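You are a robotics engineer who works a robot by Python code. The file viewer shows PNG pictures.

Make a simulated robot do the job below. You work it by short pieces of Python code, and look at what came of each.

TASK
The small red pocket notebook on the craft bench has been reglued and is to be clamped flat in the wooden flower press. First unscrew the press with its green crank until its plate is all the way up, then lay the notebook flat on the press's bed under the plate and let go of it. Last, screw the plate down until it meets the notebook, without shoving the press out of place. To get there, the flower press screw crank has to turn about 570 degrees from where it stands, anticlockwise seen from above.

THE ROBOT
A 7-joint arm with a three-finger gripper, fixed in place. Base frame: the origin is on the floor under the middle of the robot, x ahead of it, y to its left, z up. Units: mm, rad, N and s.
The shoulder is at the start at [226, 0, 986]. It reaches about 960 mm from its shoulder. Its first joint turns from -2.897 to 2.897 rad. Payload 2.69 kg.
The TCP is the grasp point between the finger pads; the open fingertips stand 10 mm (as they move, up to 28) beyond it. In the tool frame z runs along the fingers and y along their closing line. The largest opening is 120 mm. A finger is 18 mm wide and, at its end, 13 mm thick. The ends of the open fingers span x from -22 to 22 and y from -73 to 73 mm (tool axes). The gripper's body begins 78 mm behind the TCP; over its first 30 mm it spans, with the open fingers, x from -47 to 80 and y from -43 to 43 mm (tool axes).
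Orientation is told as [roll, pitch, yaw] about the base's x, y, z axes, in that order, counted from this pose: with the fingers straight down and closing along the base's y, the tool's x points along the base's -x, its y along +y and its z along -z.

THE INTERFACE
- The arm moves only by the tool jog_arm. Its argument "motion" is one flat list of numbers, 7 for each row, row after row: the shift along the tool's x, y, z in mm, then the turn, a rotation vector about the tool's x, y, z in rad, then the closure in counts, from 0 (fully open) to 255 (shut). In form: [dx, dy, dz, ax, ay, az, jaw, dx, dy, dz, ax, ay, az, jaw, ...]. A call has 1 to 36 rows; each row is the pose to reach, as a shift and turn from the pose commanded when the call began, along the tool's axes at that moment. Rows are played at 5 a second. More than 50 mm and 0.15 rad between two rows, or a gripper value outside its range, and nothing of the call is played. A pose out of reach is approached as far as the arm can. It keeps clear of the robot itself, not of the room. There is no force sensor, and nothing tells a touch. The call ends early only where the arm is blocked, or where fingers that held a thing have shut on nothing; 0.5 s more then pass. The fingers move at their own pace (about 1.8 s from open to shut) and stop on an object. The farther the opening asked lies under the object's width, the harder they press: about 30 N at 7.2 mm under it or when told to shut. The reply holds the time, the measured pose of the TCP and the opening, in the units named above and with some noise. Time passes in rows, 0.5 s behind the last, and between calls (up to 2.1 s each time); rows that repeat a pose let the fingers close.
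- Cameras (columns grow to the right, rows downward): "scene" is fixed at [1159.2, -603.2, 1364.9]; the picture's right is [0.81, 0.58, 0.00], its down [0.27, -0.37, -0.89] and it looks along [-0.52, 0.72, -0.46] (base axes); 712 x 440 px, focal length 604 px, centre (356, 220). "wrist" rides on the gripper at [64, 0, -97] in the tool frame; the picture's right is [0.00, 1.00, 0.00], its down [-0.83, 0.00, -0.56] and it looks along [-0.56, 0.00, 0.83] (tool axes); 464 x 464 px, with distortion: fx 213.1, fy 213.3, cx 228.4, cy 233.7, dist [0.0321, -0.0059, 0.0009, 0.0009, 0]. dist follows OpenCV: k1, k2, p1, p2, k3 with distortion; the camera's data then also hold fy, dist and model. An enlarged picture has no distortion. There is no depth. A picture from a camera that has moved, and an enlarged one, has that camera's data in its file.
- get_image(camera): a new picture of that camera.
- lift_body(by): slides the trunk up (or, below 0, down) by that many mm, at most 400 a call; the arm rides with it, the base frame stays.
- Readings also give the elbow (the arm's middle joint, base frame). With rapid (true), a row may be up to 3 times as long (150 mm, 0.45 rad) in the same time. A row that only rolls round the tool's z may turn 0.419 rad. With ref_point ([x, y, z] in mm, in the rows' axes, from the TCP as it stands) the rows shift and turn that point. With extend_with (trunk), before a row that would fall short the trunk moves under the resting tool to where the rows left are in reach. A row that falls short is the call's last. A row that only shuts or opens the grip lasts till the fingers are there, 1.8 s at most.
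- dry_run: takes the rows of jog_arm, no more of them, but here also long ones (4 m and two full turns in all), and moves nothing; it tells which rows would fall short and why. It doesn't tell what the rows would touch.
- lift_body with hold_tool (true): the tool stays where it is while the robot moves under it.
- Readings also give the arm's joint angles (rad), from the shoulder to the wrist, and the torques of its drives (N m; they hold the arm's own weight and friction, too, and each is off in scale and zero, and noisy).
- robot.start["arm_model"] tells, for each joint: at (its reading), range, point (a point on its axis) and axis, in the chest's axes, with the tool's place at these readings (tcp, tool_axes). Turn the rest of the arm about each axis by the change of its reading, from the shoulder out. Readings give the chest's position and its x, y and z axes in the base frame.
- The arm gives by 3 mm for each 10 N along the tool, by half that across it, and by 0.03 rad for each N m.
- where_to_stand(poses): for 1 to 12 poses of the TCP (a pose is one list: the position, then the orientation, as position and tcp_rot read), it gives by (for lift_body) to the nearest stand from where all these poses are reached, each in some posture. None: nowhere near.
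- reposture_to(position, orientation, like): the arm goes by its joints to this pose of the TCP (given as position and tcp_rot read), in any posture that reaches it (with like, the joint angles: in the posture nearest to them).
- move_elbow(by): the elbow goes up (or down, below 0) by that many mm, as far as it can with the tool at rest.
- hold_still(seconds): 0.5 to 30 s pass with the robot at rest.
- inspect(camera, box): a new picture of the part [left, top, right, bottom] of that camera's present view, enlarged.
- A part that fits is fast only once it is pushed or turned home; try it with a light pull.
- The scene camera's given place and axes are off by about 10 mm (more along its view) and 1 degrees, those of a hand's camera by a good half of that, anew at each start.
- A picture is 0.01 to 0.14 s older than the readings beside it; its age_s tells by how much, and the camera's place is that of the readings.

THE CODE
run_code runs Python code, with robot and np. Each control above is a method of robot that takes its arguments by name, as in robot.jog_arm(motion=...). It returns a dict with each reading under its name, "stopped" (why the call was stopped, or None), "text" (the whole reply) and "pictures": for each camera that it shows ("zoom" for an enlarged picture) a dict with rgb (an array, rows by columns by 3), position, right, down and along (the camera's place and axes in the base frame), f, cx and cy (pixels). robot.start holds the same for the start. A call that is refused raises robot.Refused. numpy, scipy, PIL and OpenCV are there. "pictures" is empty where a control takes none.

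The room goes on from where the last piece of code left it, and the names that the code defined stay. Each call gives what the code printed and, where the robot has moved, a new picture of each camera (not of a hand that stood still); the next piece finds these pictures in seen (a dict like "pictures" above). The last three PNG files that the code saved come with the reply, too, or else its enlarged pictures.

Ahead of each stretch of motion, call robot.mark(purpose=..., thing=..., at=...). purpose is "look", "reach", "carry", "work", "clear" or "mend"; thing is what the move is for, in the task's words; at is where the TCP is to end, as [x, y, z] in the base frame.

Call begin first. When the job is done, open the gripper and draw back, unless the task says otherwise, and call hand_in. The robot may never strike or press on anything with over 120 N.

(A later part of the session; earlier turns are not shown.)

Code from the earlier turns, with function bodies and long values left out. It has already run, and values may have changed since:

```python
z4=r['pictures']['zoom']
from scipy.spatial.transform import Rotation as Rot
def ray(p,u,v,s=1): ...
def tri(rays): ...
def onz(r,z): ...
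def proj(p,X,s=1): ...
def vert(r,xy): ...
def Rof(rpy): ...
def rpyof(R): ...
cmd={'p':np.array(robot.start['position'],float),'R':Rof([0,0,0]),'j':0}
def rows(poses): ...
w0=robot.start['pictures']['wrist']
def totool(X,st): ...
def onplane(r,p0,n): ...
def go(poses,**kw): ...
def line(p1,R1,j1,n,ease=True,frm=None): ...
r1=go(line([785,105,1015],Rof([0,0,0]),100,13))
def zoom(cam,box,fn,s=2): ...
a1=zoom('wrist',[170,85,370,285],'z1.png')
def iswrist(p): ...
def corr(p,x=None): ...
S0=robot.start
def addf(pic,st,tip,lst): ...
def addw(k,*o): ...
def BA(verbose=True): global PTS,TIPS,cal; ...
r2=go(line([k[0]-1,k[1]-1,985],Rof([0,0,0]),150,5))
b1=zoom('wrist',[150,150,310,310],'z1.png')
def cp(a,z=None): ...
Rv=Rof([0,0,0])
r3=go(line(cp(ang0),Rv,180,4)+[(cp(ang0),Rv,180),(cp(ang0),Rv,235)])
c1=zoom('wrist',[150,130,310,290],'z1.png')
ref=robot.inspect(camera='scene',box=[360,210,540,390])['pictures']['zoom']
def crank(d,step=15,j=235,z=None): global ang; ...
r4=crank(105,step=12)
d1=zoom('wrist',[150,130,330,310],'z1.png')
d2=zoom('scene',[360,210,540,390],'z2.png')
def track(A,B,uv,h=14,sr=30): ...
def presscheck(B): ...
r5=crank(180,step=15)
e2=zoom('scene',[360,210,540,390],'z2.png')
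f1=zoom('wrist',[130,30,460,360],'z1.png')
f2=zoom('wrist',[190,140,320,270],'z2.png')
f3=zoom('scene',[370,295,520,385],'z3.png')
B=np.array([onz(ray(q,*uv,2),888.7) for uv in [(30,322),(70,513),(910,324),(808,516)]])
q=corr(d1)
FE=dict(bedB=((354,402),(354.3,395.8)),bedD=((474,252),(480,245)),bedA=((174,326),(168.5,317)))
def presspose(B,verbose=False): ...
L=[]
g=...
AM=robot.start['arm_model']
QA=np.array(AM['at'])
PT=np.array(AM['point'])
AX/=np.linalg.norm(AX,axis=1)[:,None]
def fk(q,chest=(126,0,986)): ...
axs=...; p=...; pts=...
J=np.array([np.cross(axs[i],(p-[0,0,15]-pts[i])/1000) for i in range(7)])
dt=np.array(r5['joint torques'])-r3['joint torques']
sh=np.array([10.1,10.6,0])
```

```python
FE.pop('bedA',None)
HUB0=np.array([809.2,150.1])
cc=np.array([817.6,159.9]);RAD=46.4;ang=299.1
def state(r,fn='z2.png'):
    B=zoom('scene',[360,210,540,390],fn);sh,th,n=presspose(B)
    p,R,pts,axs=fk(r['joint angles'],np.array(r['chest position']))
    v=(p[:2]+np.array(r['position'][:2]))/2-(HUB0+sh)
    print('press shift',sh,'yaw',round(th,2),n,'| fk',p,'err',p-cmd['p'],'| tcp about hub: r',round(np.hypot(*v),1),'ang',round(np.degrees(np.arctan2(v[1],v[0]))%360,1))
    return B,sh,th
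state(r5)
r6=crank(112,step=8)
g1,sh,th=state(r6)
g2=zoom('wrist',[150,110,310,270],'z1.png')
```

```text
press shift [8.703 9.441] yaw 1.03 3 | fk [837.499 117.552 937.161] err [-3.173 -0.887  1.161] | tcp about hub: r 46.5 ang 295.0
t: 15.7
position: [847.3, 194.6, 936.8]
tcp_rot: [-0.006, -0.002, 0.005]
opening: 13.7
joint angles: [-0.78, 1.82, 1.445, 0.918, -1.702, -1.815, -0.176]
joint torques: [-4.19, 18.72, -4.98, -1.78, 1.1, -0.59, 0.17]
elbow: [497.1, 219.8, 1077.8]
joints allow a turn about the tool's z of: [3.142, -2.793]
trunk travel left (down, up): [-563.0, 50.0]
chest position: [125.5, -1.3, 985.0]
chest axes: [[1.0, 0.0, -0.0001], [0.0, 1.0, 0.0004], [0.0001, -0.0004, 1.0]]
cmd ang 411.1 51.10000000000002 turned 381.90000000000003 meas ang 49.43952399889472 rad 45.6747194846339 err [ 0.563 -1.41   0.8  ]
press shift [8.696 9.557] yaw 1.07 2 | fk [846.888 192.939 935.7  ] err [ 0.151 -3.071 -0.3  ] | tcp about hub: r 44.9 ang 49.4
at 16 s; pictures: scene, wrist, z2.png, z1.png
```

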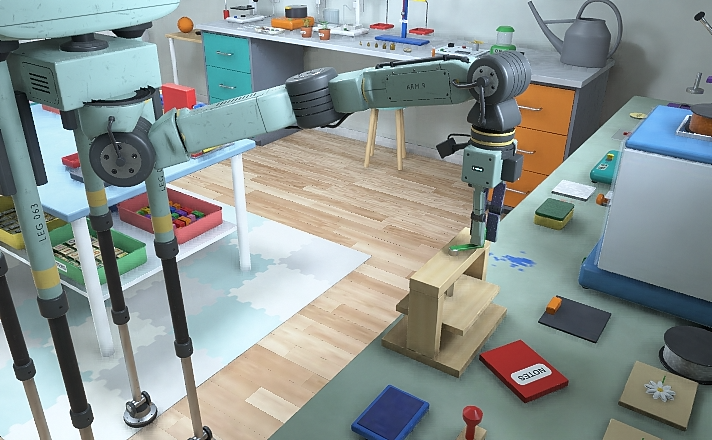

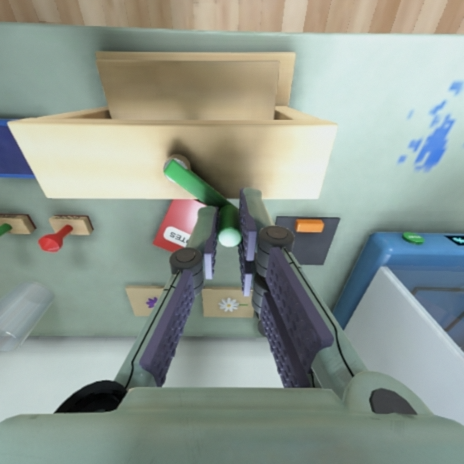

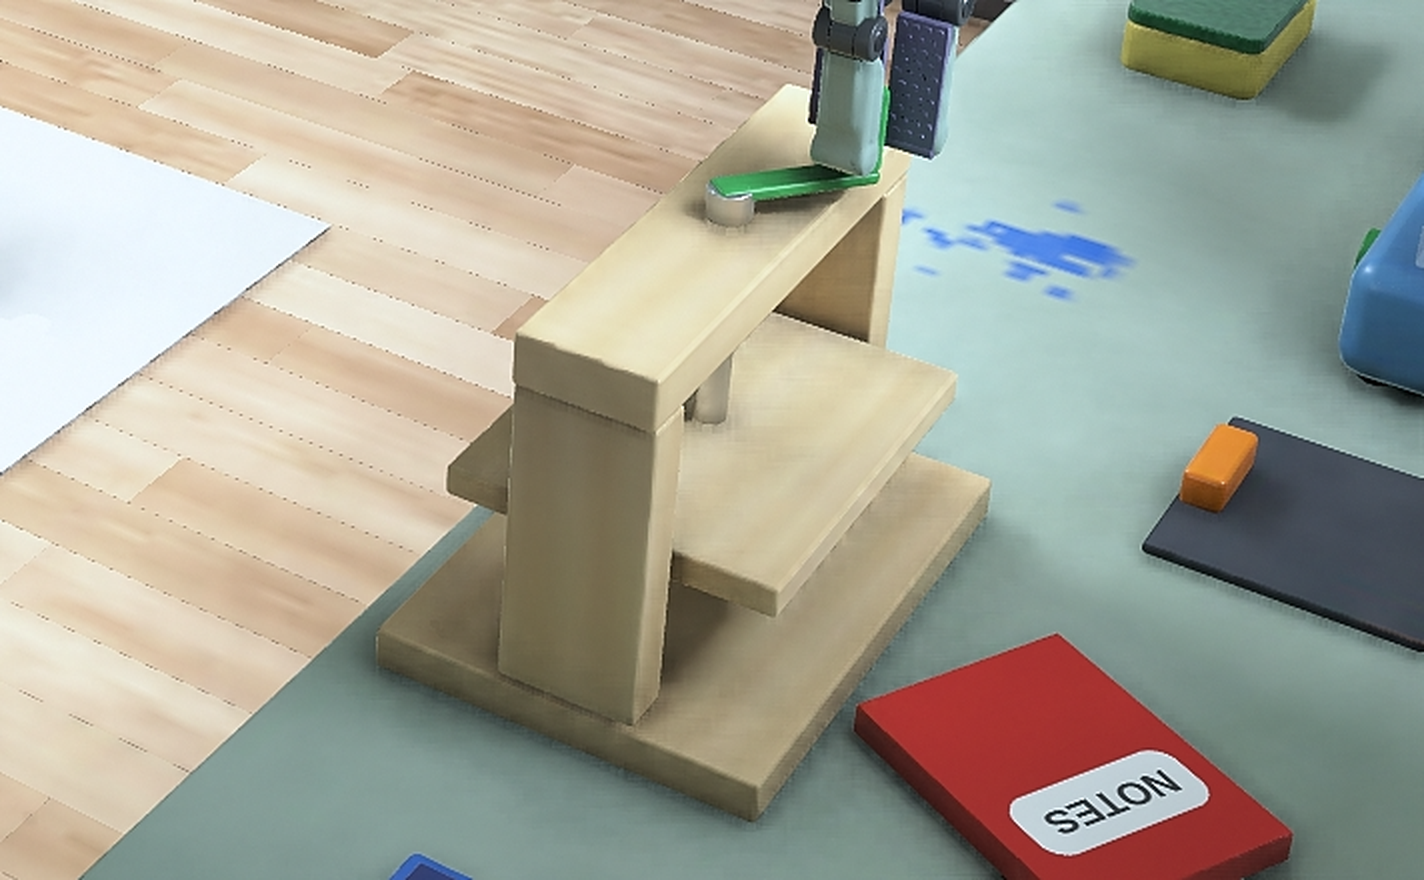

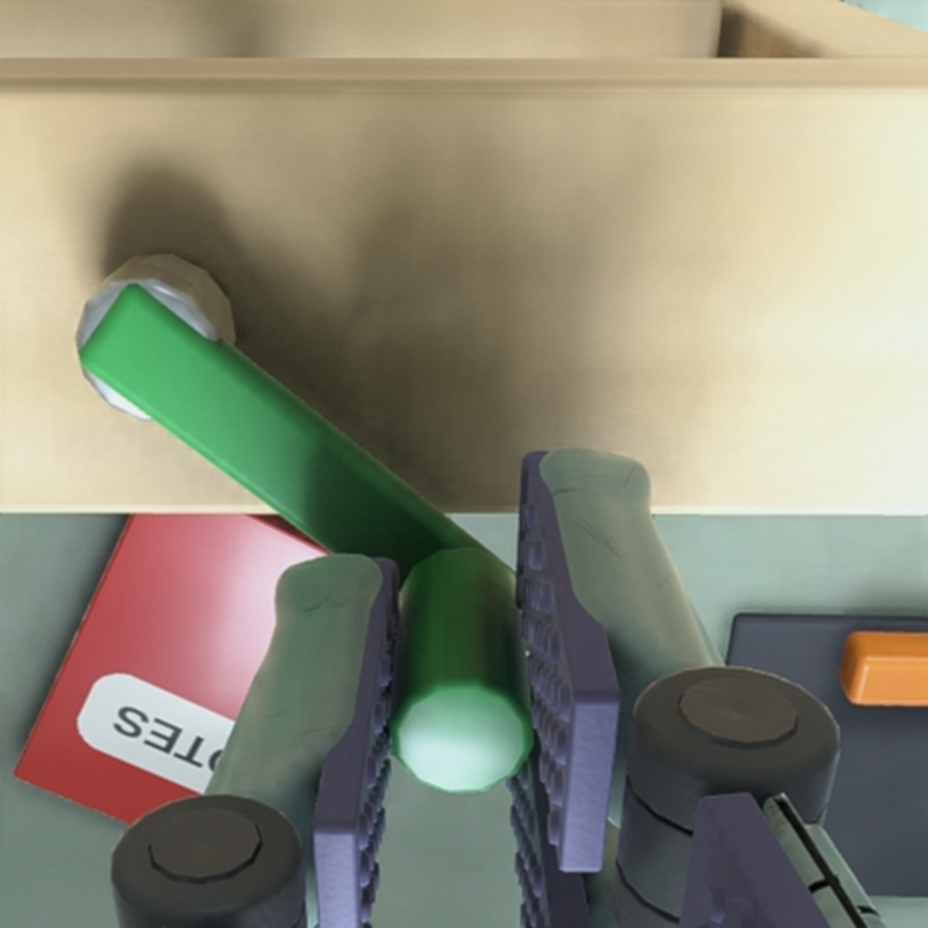

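```python
def crankangle(pic,h,kn):
    q=corr(pic);K=onz(ray(q,*kn,2),931.2);H=onz(ray(q,*h,2),901.2);d=K-H;print('knob',K,'hub',H,np.hypot(*d[:2]),np.degrees(np.arctan2(d[1],d[0]))%360)
crankangle(g2,(148,349),(461,735))
sh0=sh.copy()
r7=crank(96,step=8)
g1,sh,th=state(r7)
if np.linalg.norm(sh-sh0)<1.5:
    r8=crank(80,step=8)
    g1,sh,th=state(r8)
g2=zoom('wrist',[170,170,330,330],'z1.png')
```

```text
knob [847.936 193.34  931.2  ] hub [818.778 159.23  901.2  ] 44.87358313171202 49.47627125965209
t: 18.4
position: [780.8, 186.5, 936.1]
tcp_rot: [0.001, -0.01, 0.01]
opening: 13.7
joint angles: [-1.009, 1.81, 1.372, 1.323, -1.754, -1.808, -0.368]
joint torques: [-0.86, 15.11, -6.1, 0.76, -0.43, -1.35, 0.1]
elbow: [440.7, 272.2, 1079.2]
joints allow a turn about the tool's z of: [3.316, -2.793]
trunk travel left (down, up): [-563.0, 50.0]
chest position: [125.6, -1.0, 984.9]
chest axes: [[1.0, 0.0001, -0.0002], [-0.0001, 1.0, 0.0], [0.0002, 0.0, 1.0]]
cmd ang 507.1 147.10000000000002 turned 477.90000000000003 meas ang 144.13961513677242 rad 45.407047911089805 err [2.158 1.397 0.1  ]
press shift [ 7.594 11.281] yaw 0.86 3 | fk [780.061 185.248 935.926] err [ 1.42   0.145 -0.074] | tcp about hub: r 43.8 ang 146.0
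at 18 s; pictures: scene, wrist, z2.png, z1.png
```

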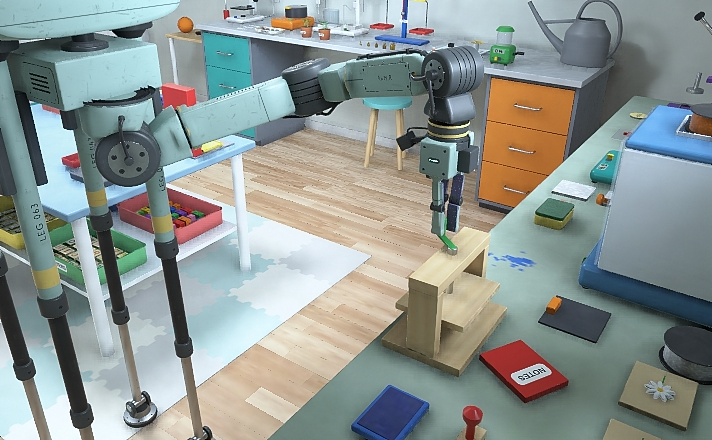

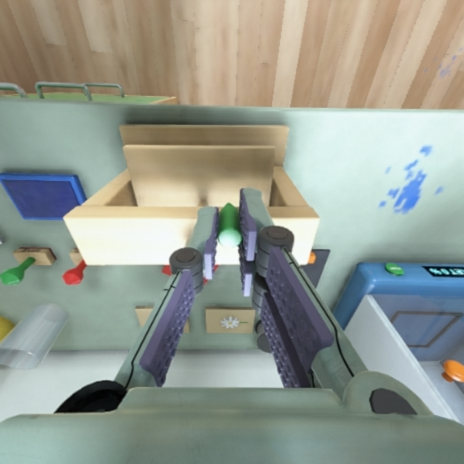

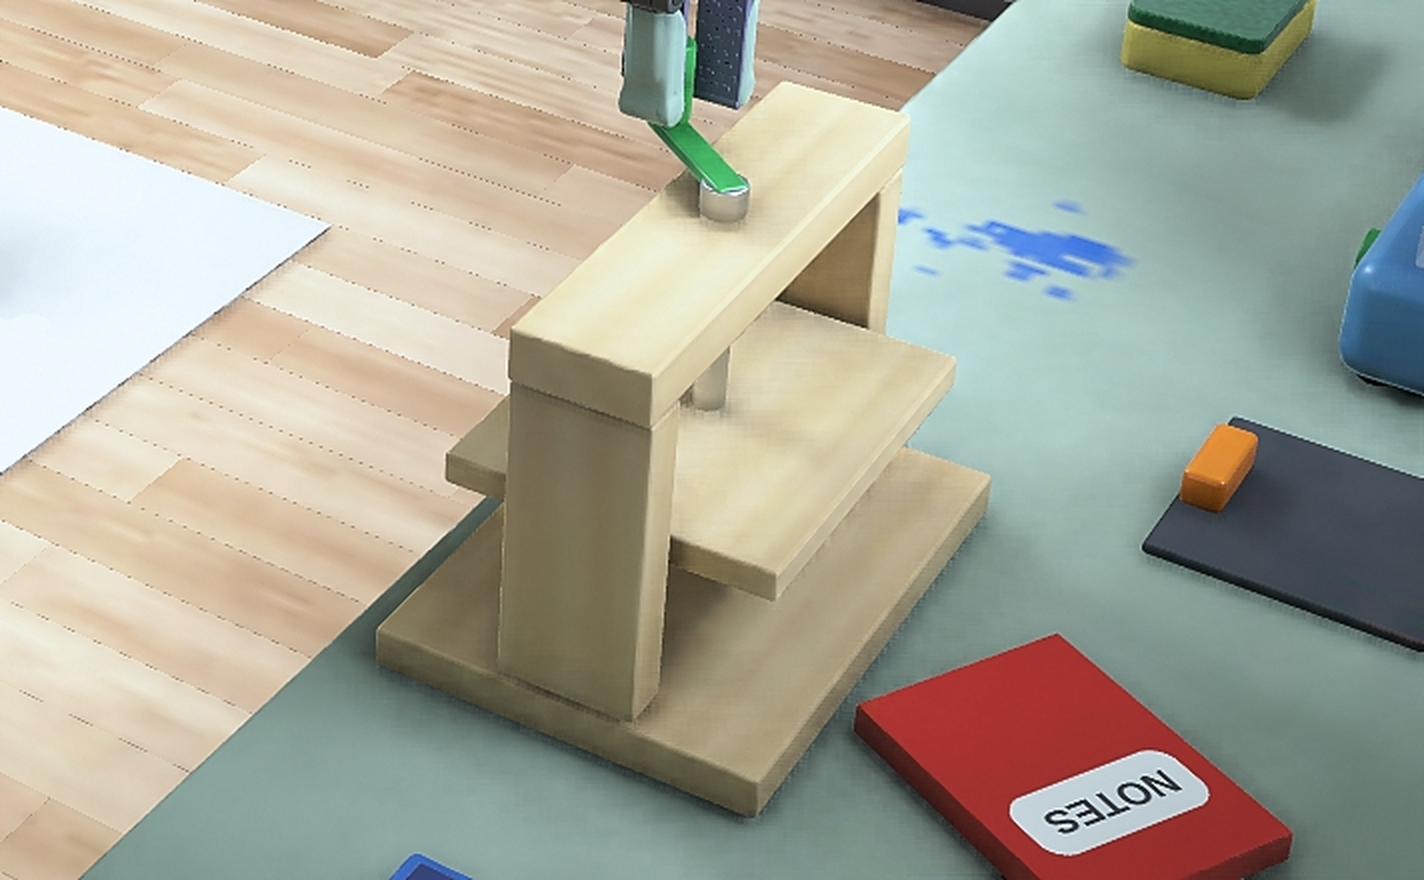

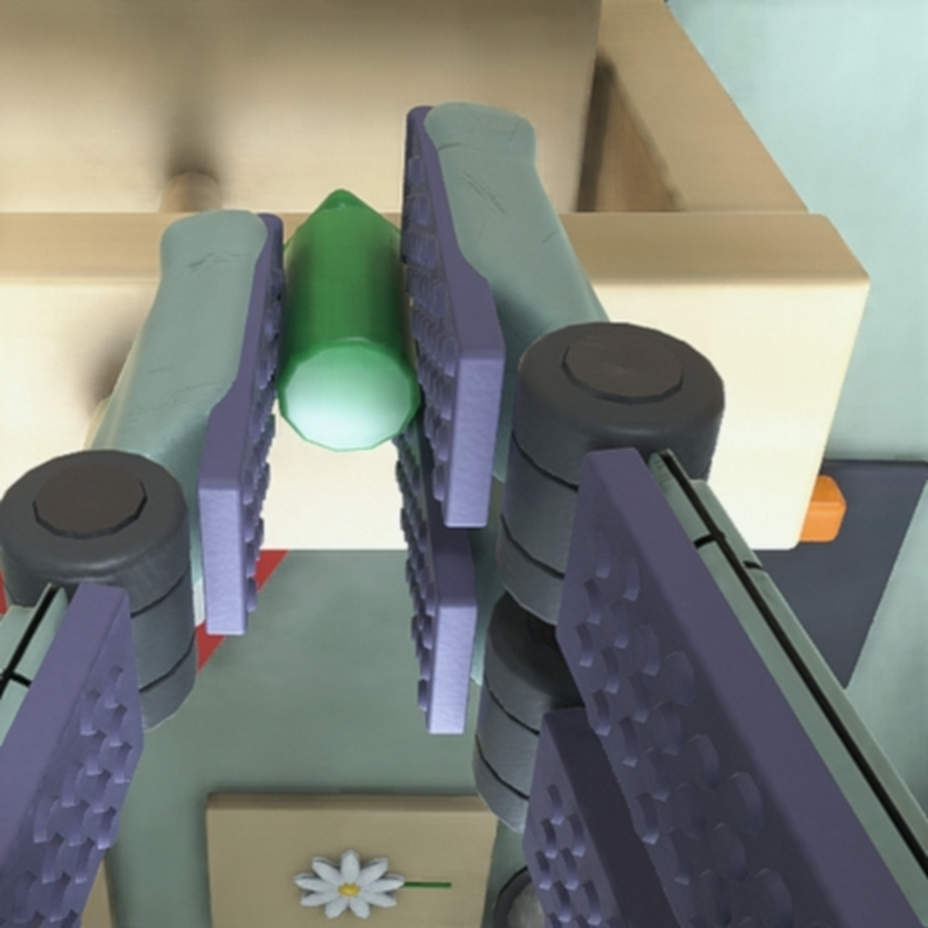

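```python
print(presspose(g1,True))
RAD=45.9
r8=crank(80,step=8)
g1,sh,th=state(r8);print(presspose(g1,True))
g2=zoom('scene',[400,205,510,280],'z1.png')
```

```text
bedB [23.005 -4.324] 0.95 [ 9.93  11.993  0.   ]
bedD [15.057 -5.665] 0.95 [ 6.154 13.036  0.   ]
bB [21.149 -4.057] 0.96 [ 8.191 11.284  0.   ]
(array([ 7.594, 11.281]), np.float64(0.8647479788065385), 3)
t: 20.8
position: [785.0, 126.7, 936.8]
tcp_rot: [0.006, 0.001, 0.003]
opening: 13.7
joint angles: [-0.932, 1.813, 1.374, 1.368, -1.77, -1.81, -0.489]
joint torques: [2.37, 15.34, -7.41, 0.5, -0.6, 0.09, 0.07]
elbow: [458.9, 256.9, 1081.0]
joints allow a turn about the tool's z of: [3.491, -2.618]
trunk travel left (down, up): [-563.0, 50.0]
chest position: [126.0, -0.1, 986.8]
chest axes: [[1.0, 0.0, -0.0001], [0.0, 1.0, -0.0003], [0.0001, 0.0003, 1.0]]
cmd ang 587.1 227.10000000000002 turned 557.9 meas ang 225.5224394369587 rad 46.52956049652738 err [-1.355  0.424  0.8  ]
press shift [8.598 9.624] yaw 1.05 3 | fk [785.324 128.161 935.733] err [-1.031  1.885 -0.267] | tcp about hub: r 45.9 ang 224.7
bedB [22.856 -2.909] 0.99 [10.437 10.748  0.   ]
bedD [14.899 -4.137] 0.95 [ 6.795 11.167  0.   ]
bB [23.356 -1.877] 0.97 [10.37   9.961  0.   ]
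(array([8.598, 9.624]), np.float64(1.0504664893227866), 3)
at 21 s; pictures: scene, wrist, z2.png, z1.png
```

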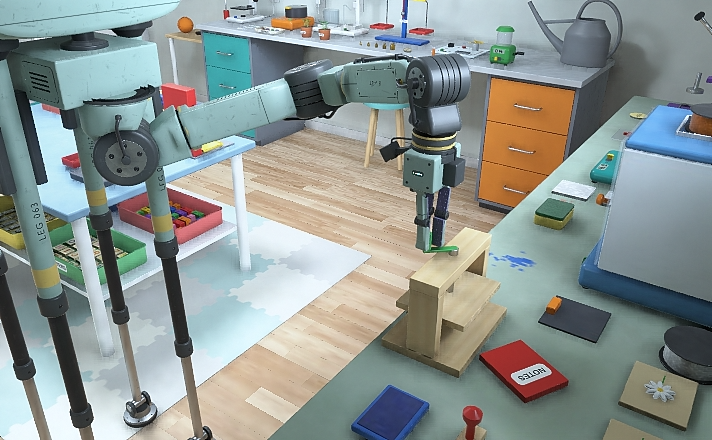

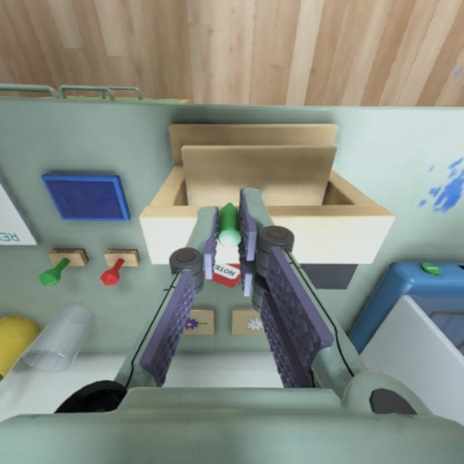

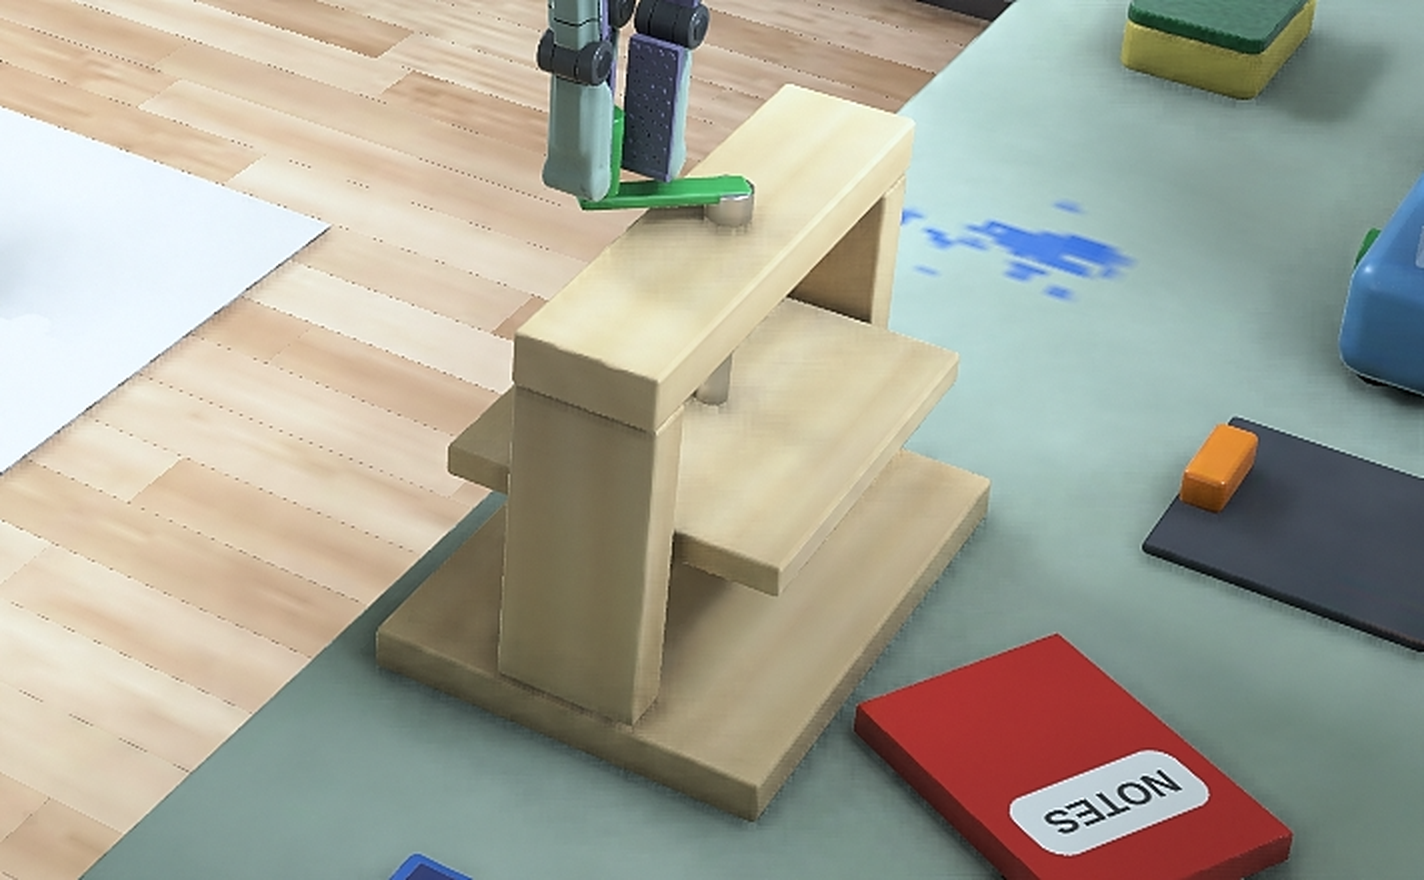

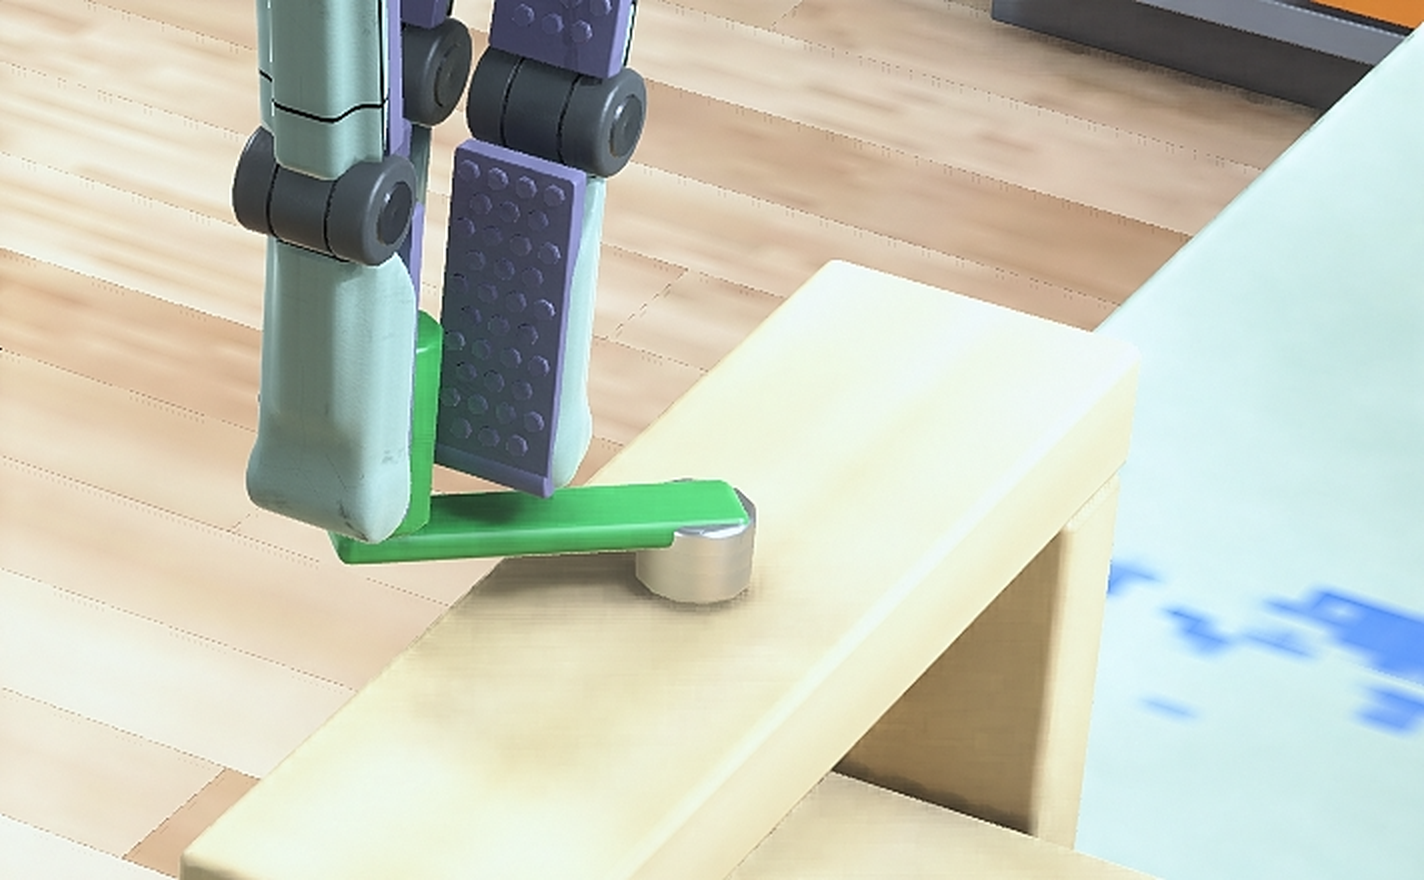

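```python
p0=cmd['p'].copy();dv=np.array([-8.6,-9.6,0])
robot.mark(purpose='mend',thing='flower press back to its place',at=[float(x) for x in p0+dv])
ps=[(p0+[0,0,2.5],Rv,235)]+[(p0+dv*1.05*i/6+[0,0,2.5],Rv,235) for i in range(1,7)]+[(p0+dv*1.03+[0,0,1.2],Rv,235),(p0+dv,Rv,235)]
r9=go(ps)
g1,sh,th=state(r9);print(presspose(g1,True))
g2=zoom('scene',[400,205,510,280],'z1.png')
```

```text
t: 22.7
position: [777.3, 119.2, 936.4]
tcp_rot: [0.004, 0.0, 0.001]
opening: 13.7
joint angles: [-0.944, 1.826, 1.377, 1.41, -1.794, -1.798, -0.518]
joint torques: [-0.19, 14.84, -7.08, 0.4, -0.3, -0.4, 0.01]
elbow: [457.5, 262.4, 1083.2]
joints allow a turn about the tool's z of: [3.491, -2.618]
trunk travel left (down, up): [-563.0, 50.0]
chest position: [125.3, -0.7, 986.9]
chest axes: [[1.0, 0.0, -0.0002], [0.0, 1.0, -0.0001], [0.0002, 0.0001, 1.0]]
press shift [0.643 0.684] yaw 1.02 3 | fk [777.245 118.023 937.49 ] err [-0.51   1.347  1.49 ] | tcp about hub: r 45.8 ang 224.6
bedB [ 5.22  -0.284] 0.99 [2.537 2.133 0.   ]
bedD [-0.623 -1.603] 0.95 [-1.147  1.601  0.   ]
bB [4.395 0.322] 0.98 [2.294 1.23  0.   ]
(array([0.643, 0.684]), np.float64(1.0189875113323827), 3)
at 23 s; pictures: scene, wrist, z2.png, z1.png
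```

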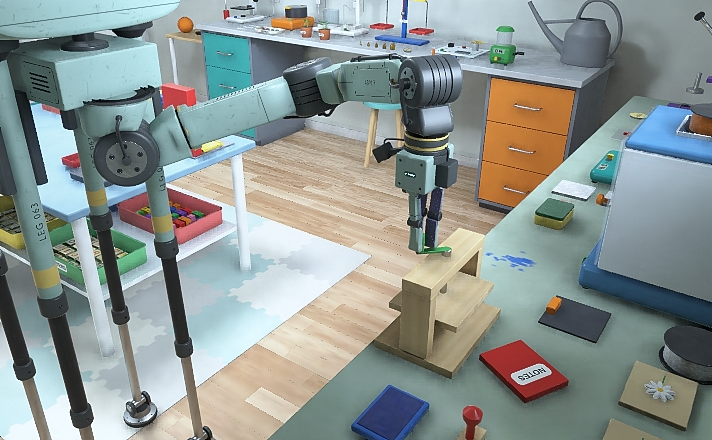

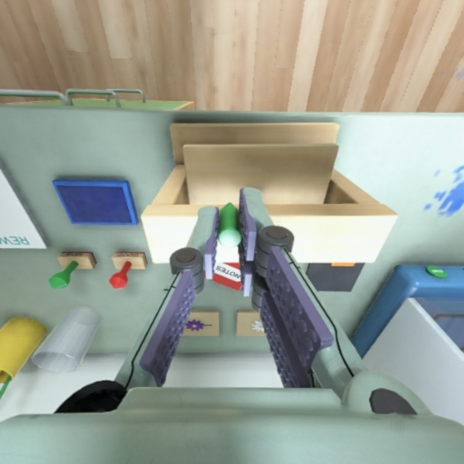

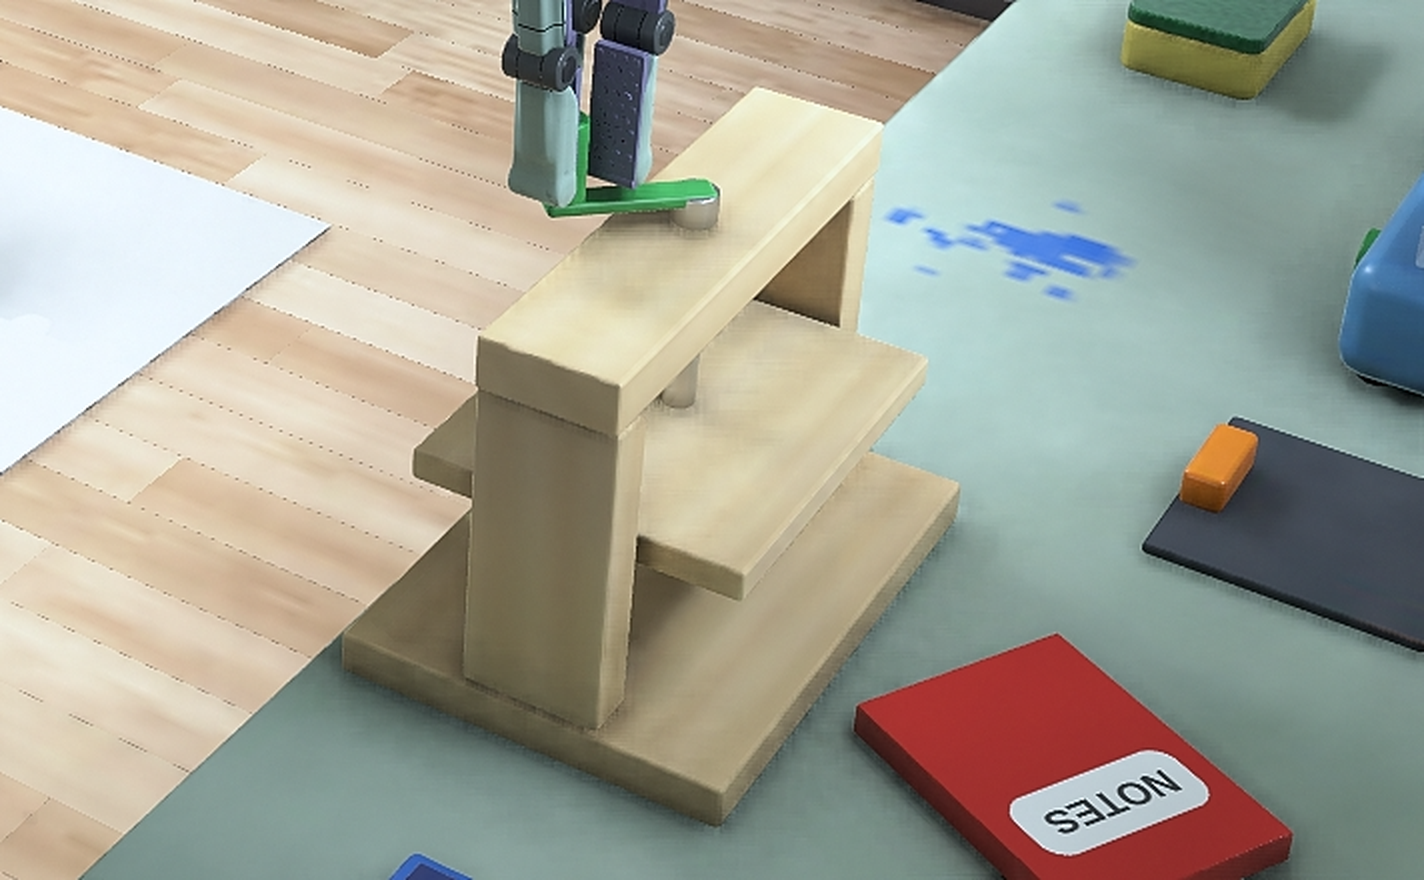

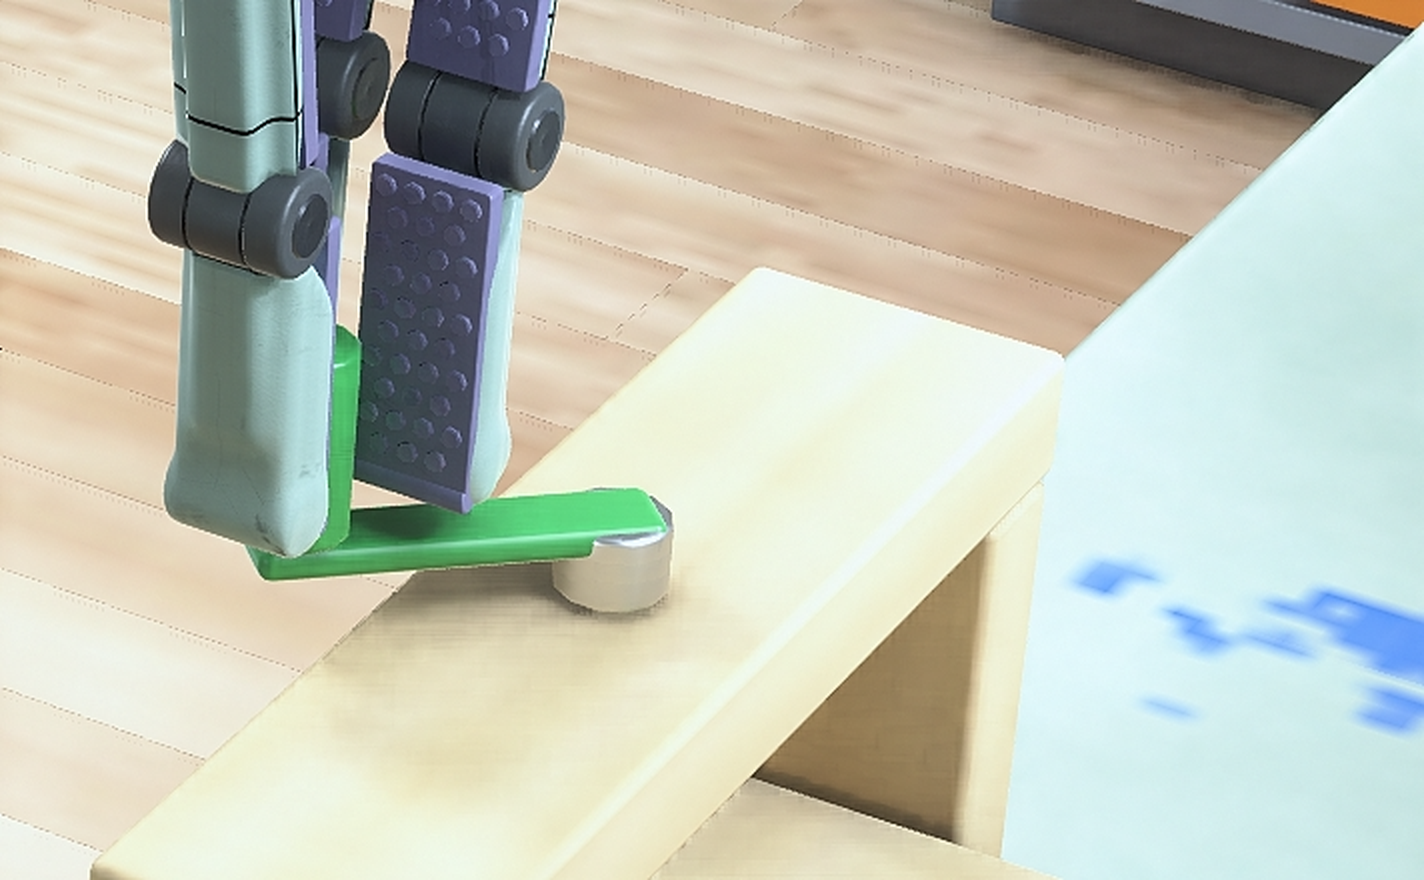

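```python
cc=HUB0+sh+[-0.2,0.2];RAD=45.9;ang=227.0
robot.mark(purpose='work',thing='green crank of the flower press',at=[float(x) for x in cp(245)])
gprev=g1;g2p=g2
r10=crank(18,step=4.5)
g1,sh,th=state(r10);print(presspose(g1,True));print('plate',track(gprev,g1,(372,292)))
g2=zoom('scene',[400,205,510,280],'z1.png')
```

```text
t: 23.8
position: [788.6, 109.3, 936.8]
tcp_rot: [0.0, 0.008, 0.006]
opening: 13.7
joint angles: [-0.901, 1.824, 1.384, 1.36, -1.789, -1.806, -0.517]
joint torques: [1.13, 16.61, -8.21, -0.62, 0.25, 0.85, 0.11]
elbow: [468.1, 246.6, 1083.1]
joints allow a turn about the tool's z of: [3.491, -2.618]
trunk travel left (down, up): [-563.0, 50.0]
chest position: [125.1, -0.7, 986.8]
chest axes: [[1.0, 0.0001, 0.0], [-0.0001, 1.0, -0.0001], [0.0, 0.0001, 1.0]]
cmd ang 245.0 245.0 turned 215.8 meas ang 243.21401404487085 rad 46.694655061801804 err [-1.645 -0.085  0.8  ]
press shift [0.723 0.809] yaw 1.04 3 | fk [787.663 110.116 937.431] err [-2.582  0.731  1.431] | tcp about hub: r 46.6 ang 242.1
bedB [ 5.179 -0.273] 0.99 [2.521 2.11  0.   ]
bedD [-0.234 -1.905] 0.96 [-1.064  2.119  0.   ]
bB [4.658 0.482] 0.98 [2.503 1.171 0.   ]
(array([0.723, 0.809]), np.float64(1.039886326151156), 3)
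plate (array([ 0.299, -0.846]), 0.99)
at 24 s; pictures: scene, wrist, z2.png, z1.png
```

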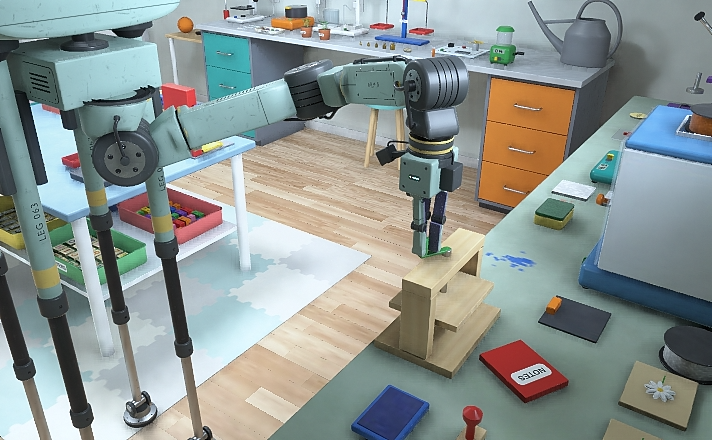

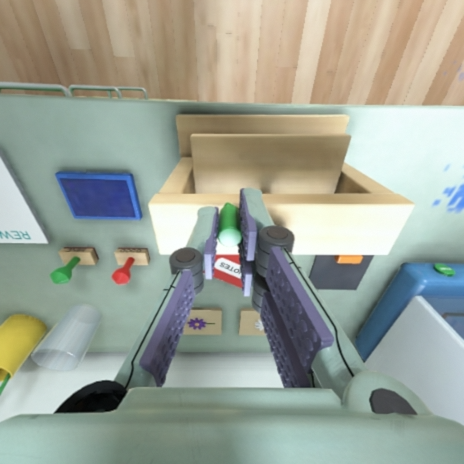

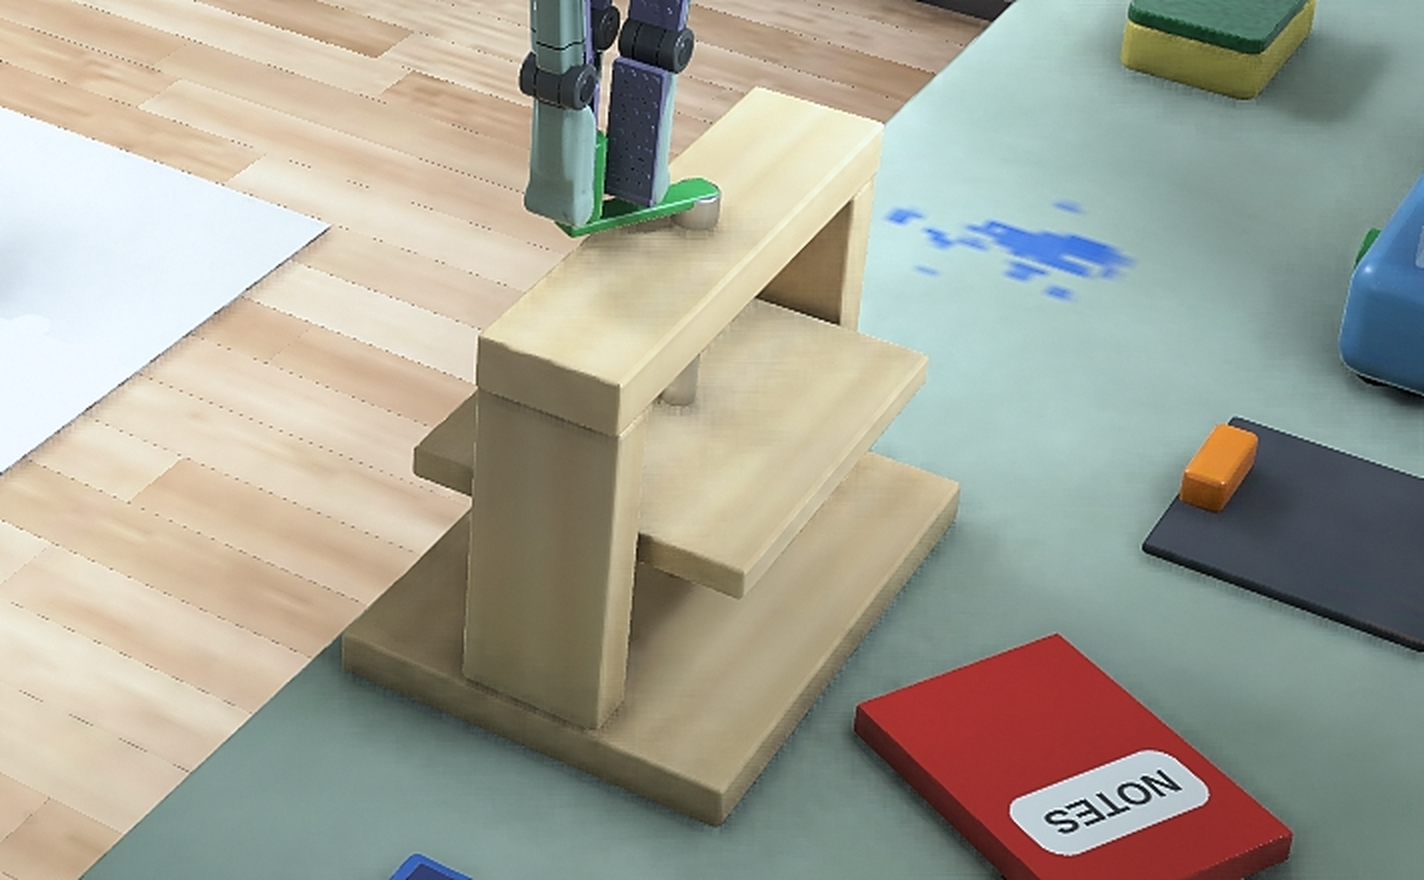

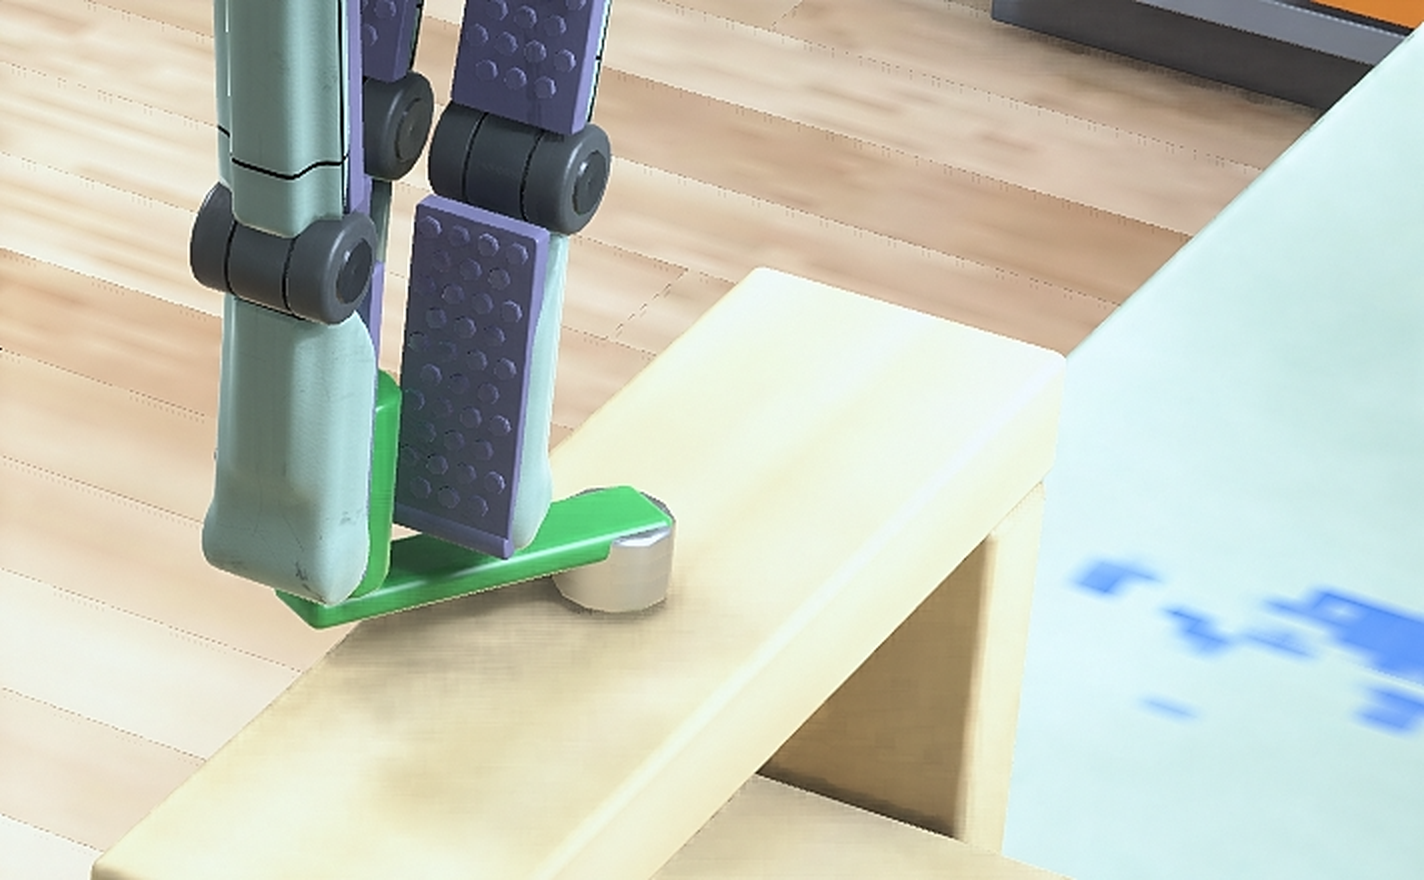

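```python
def edgeang(pic,a,b,z=898):
    q=corr(pic);d=onz(ray(q,*b,2),z)-onz(ray(q,*a,2),z);return np.degrees(np.arctan2(d[1],d[0]))%360
print(edgeang(z4,(650,380),(988,396)),edgeang(g2p,(592,555),(266,581)),edgeang(g2,(608,558),(318,629)))
def greenedge(pic,u0,u1):
    im=pic['rgb'].astype(float);g=im[...,1]-0.5*(im[...,0]+im[...,2]);U=[];V=[]
    for u in range(u0//2,u1//2):
        idx=np.where((g[:,u]>40)&(im[:,u,1]>im[:,u,0]+30))[0]
        if len(idx): U.append(u);V.append(idx.max())
    k,b=np.polyfit(U,V,1);return edgeang(pic,(2*U[-1],2*(k*U[-1]+b)),(2*U[0],2*(k*U[0]+b)))
print(greenedge(z4,670,960),greenedge(g2p,290,570),greenedge(g2,340,590))
gprev=g1;g2p=g2
r11=crank(5,step=2.5)
g1,sh,th=state(r11);print(presspose(g1,True));print('plate',track(gprev,g1,(372,292)))
g2=zoom('scene',[400,205,510,280],'z1.png');print(greenedge(g2,370,590))
```

```text
30.52573973177457 224.7315631632426 240.2248259813394
209.4321401911474 224.16702636905396 239.90731159308612
t: 24.5
position: [791.6, 109.1, 936.2]
tcp_rot: [0.0, 0.008, 0.006]
opening: 13.7
joint angles: [-0.888, 1.822, 1.386, 1.346, -1.785, -1.806, -0.513]
joint torques: [1.9, 16.53, -7.61, -0.34, 0.3, 0.85, 0.07]
elbow: [473.3, 246.1, 1082.5]
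joints allow a turn about the tool's z of: [3.491, -2.618]
trunk travel left (down, up): [-563.0, 50.0]
chest position: [124.9, -0.7, 986.9]
chest axes: [[1.0, 0.0, 0.0002], [0.0, 1.0, -0.0001], [-0.0002, 0.0001, 1.0]]
cmd ang 250.0 250.0 turned 220.8 meas ang 246.69397915866432 rad 45.605308985366165 err [-2.345  1.248  0.2  ]
press shift [0.712 0.799] yaw 1.05 3 | fk [791.151 107.503 936.85 ] err [-2.793 -0.35   0.85 ] | tcp about hub: r 46.5 ang 246.5
bedB [ 5.201 -0.28 ] 0.99 [2.529 2.123 0.   ]
bedD [-0.263 -1.922] 0.96 [-1.089  2.125  0.   ]
bB [4.639 0.497] 0.98 [2.502 1.15  0.   ]
(array([0.712, 0.799]), np.float64(1.0495530672377904), 3)
plate (array([ 0.184, -0.349]), 1.0)
244.59156114003713
at 25 s; pictures: scene, wrist, z2.png, z1.png
```

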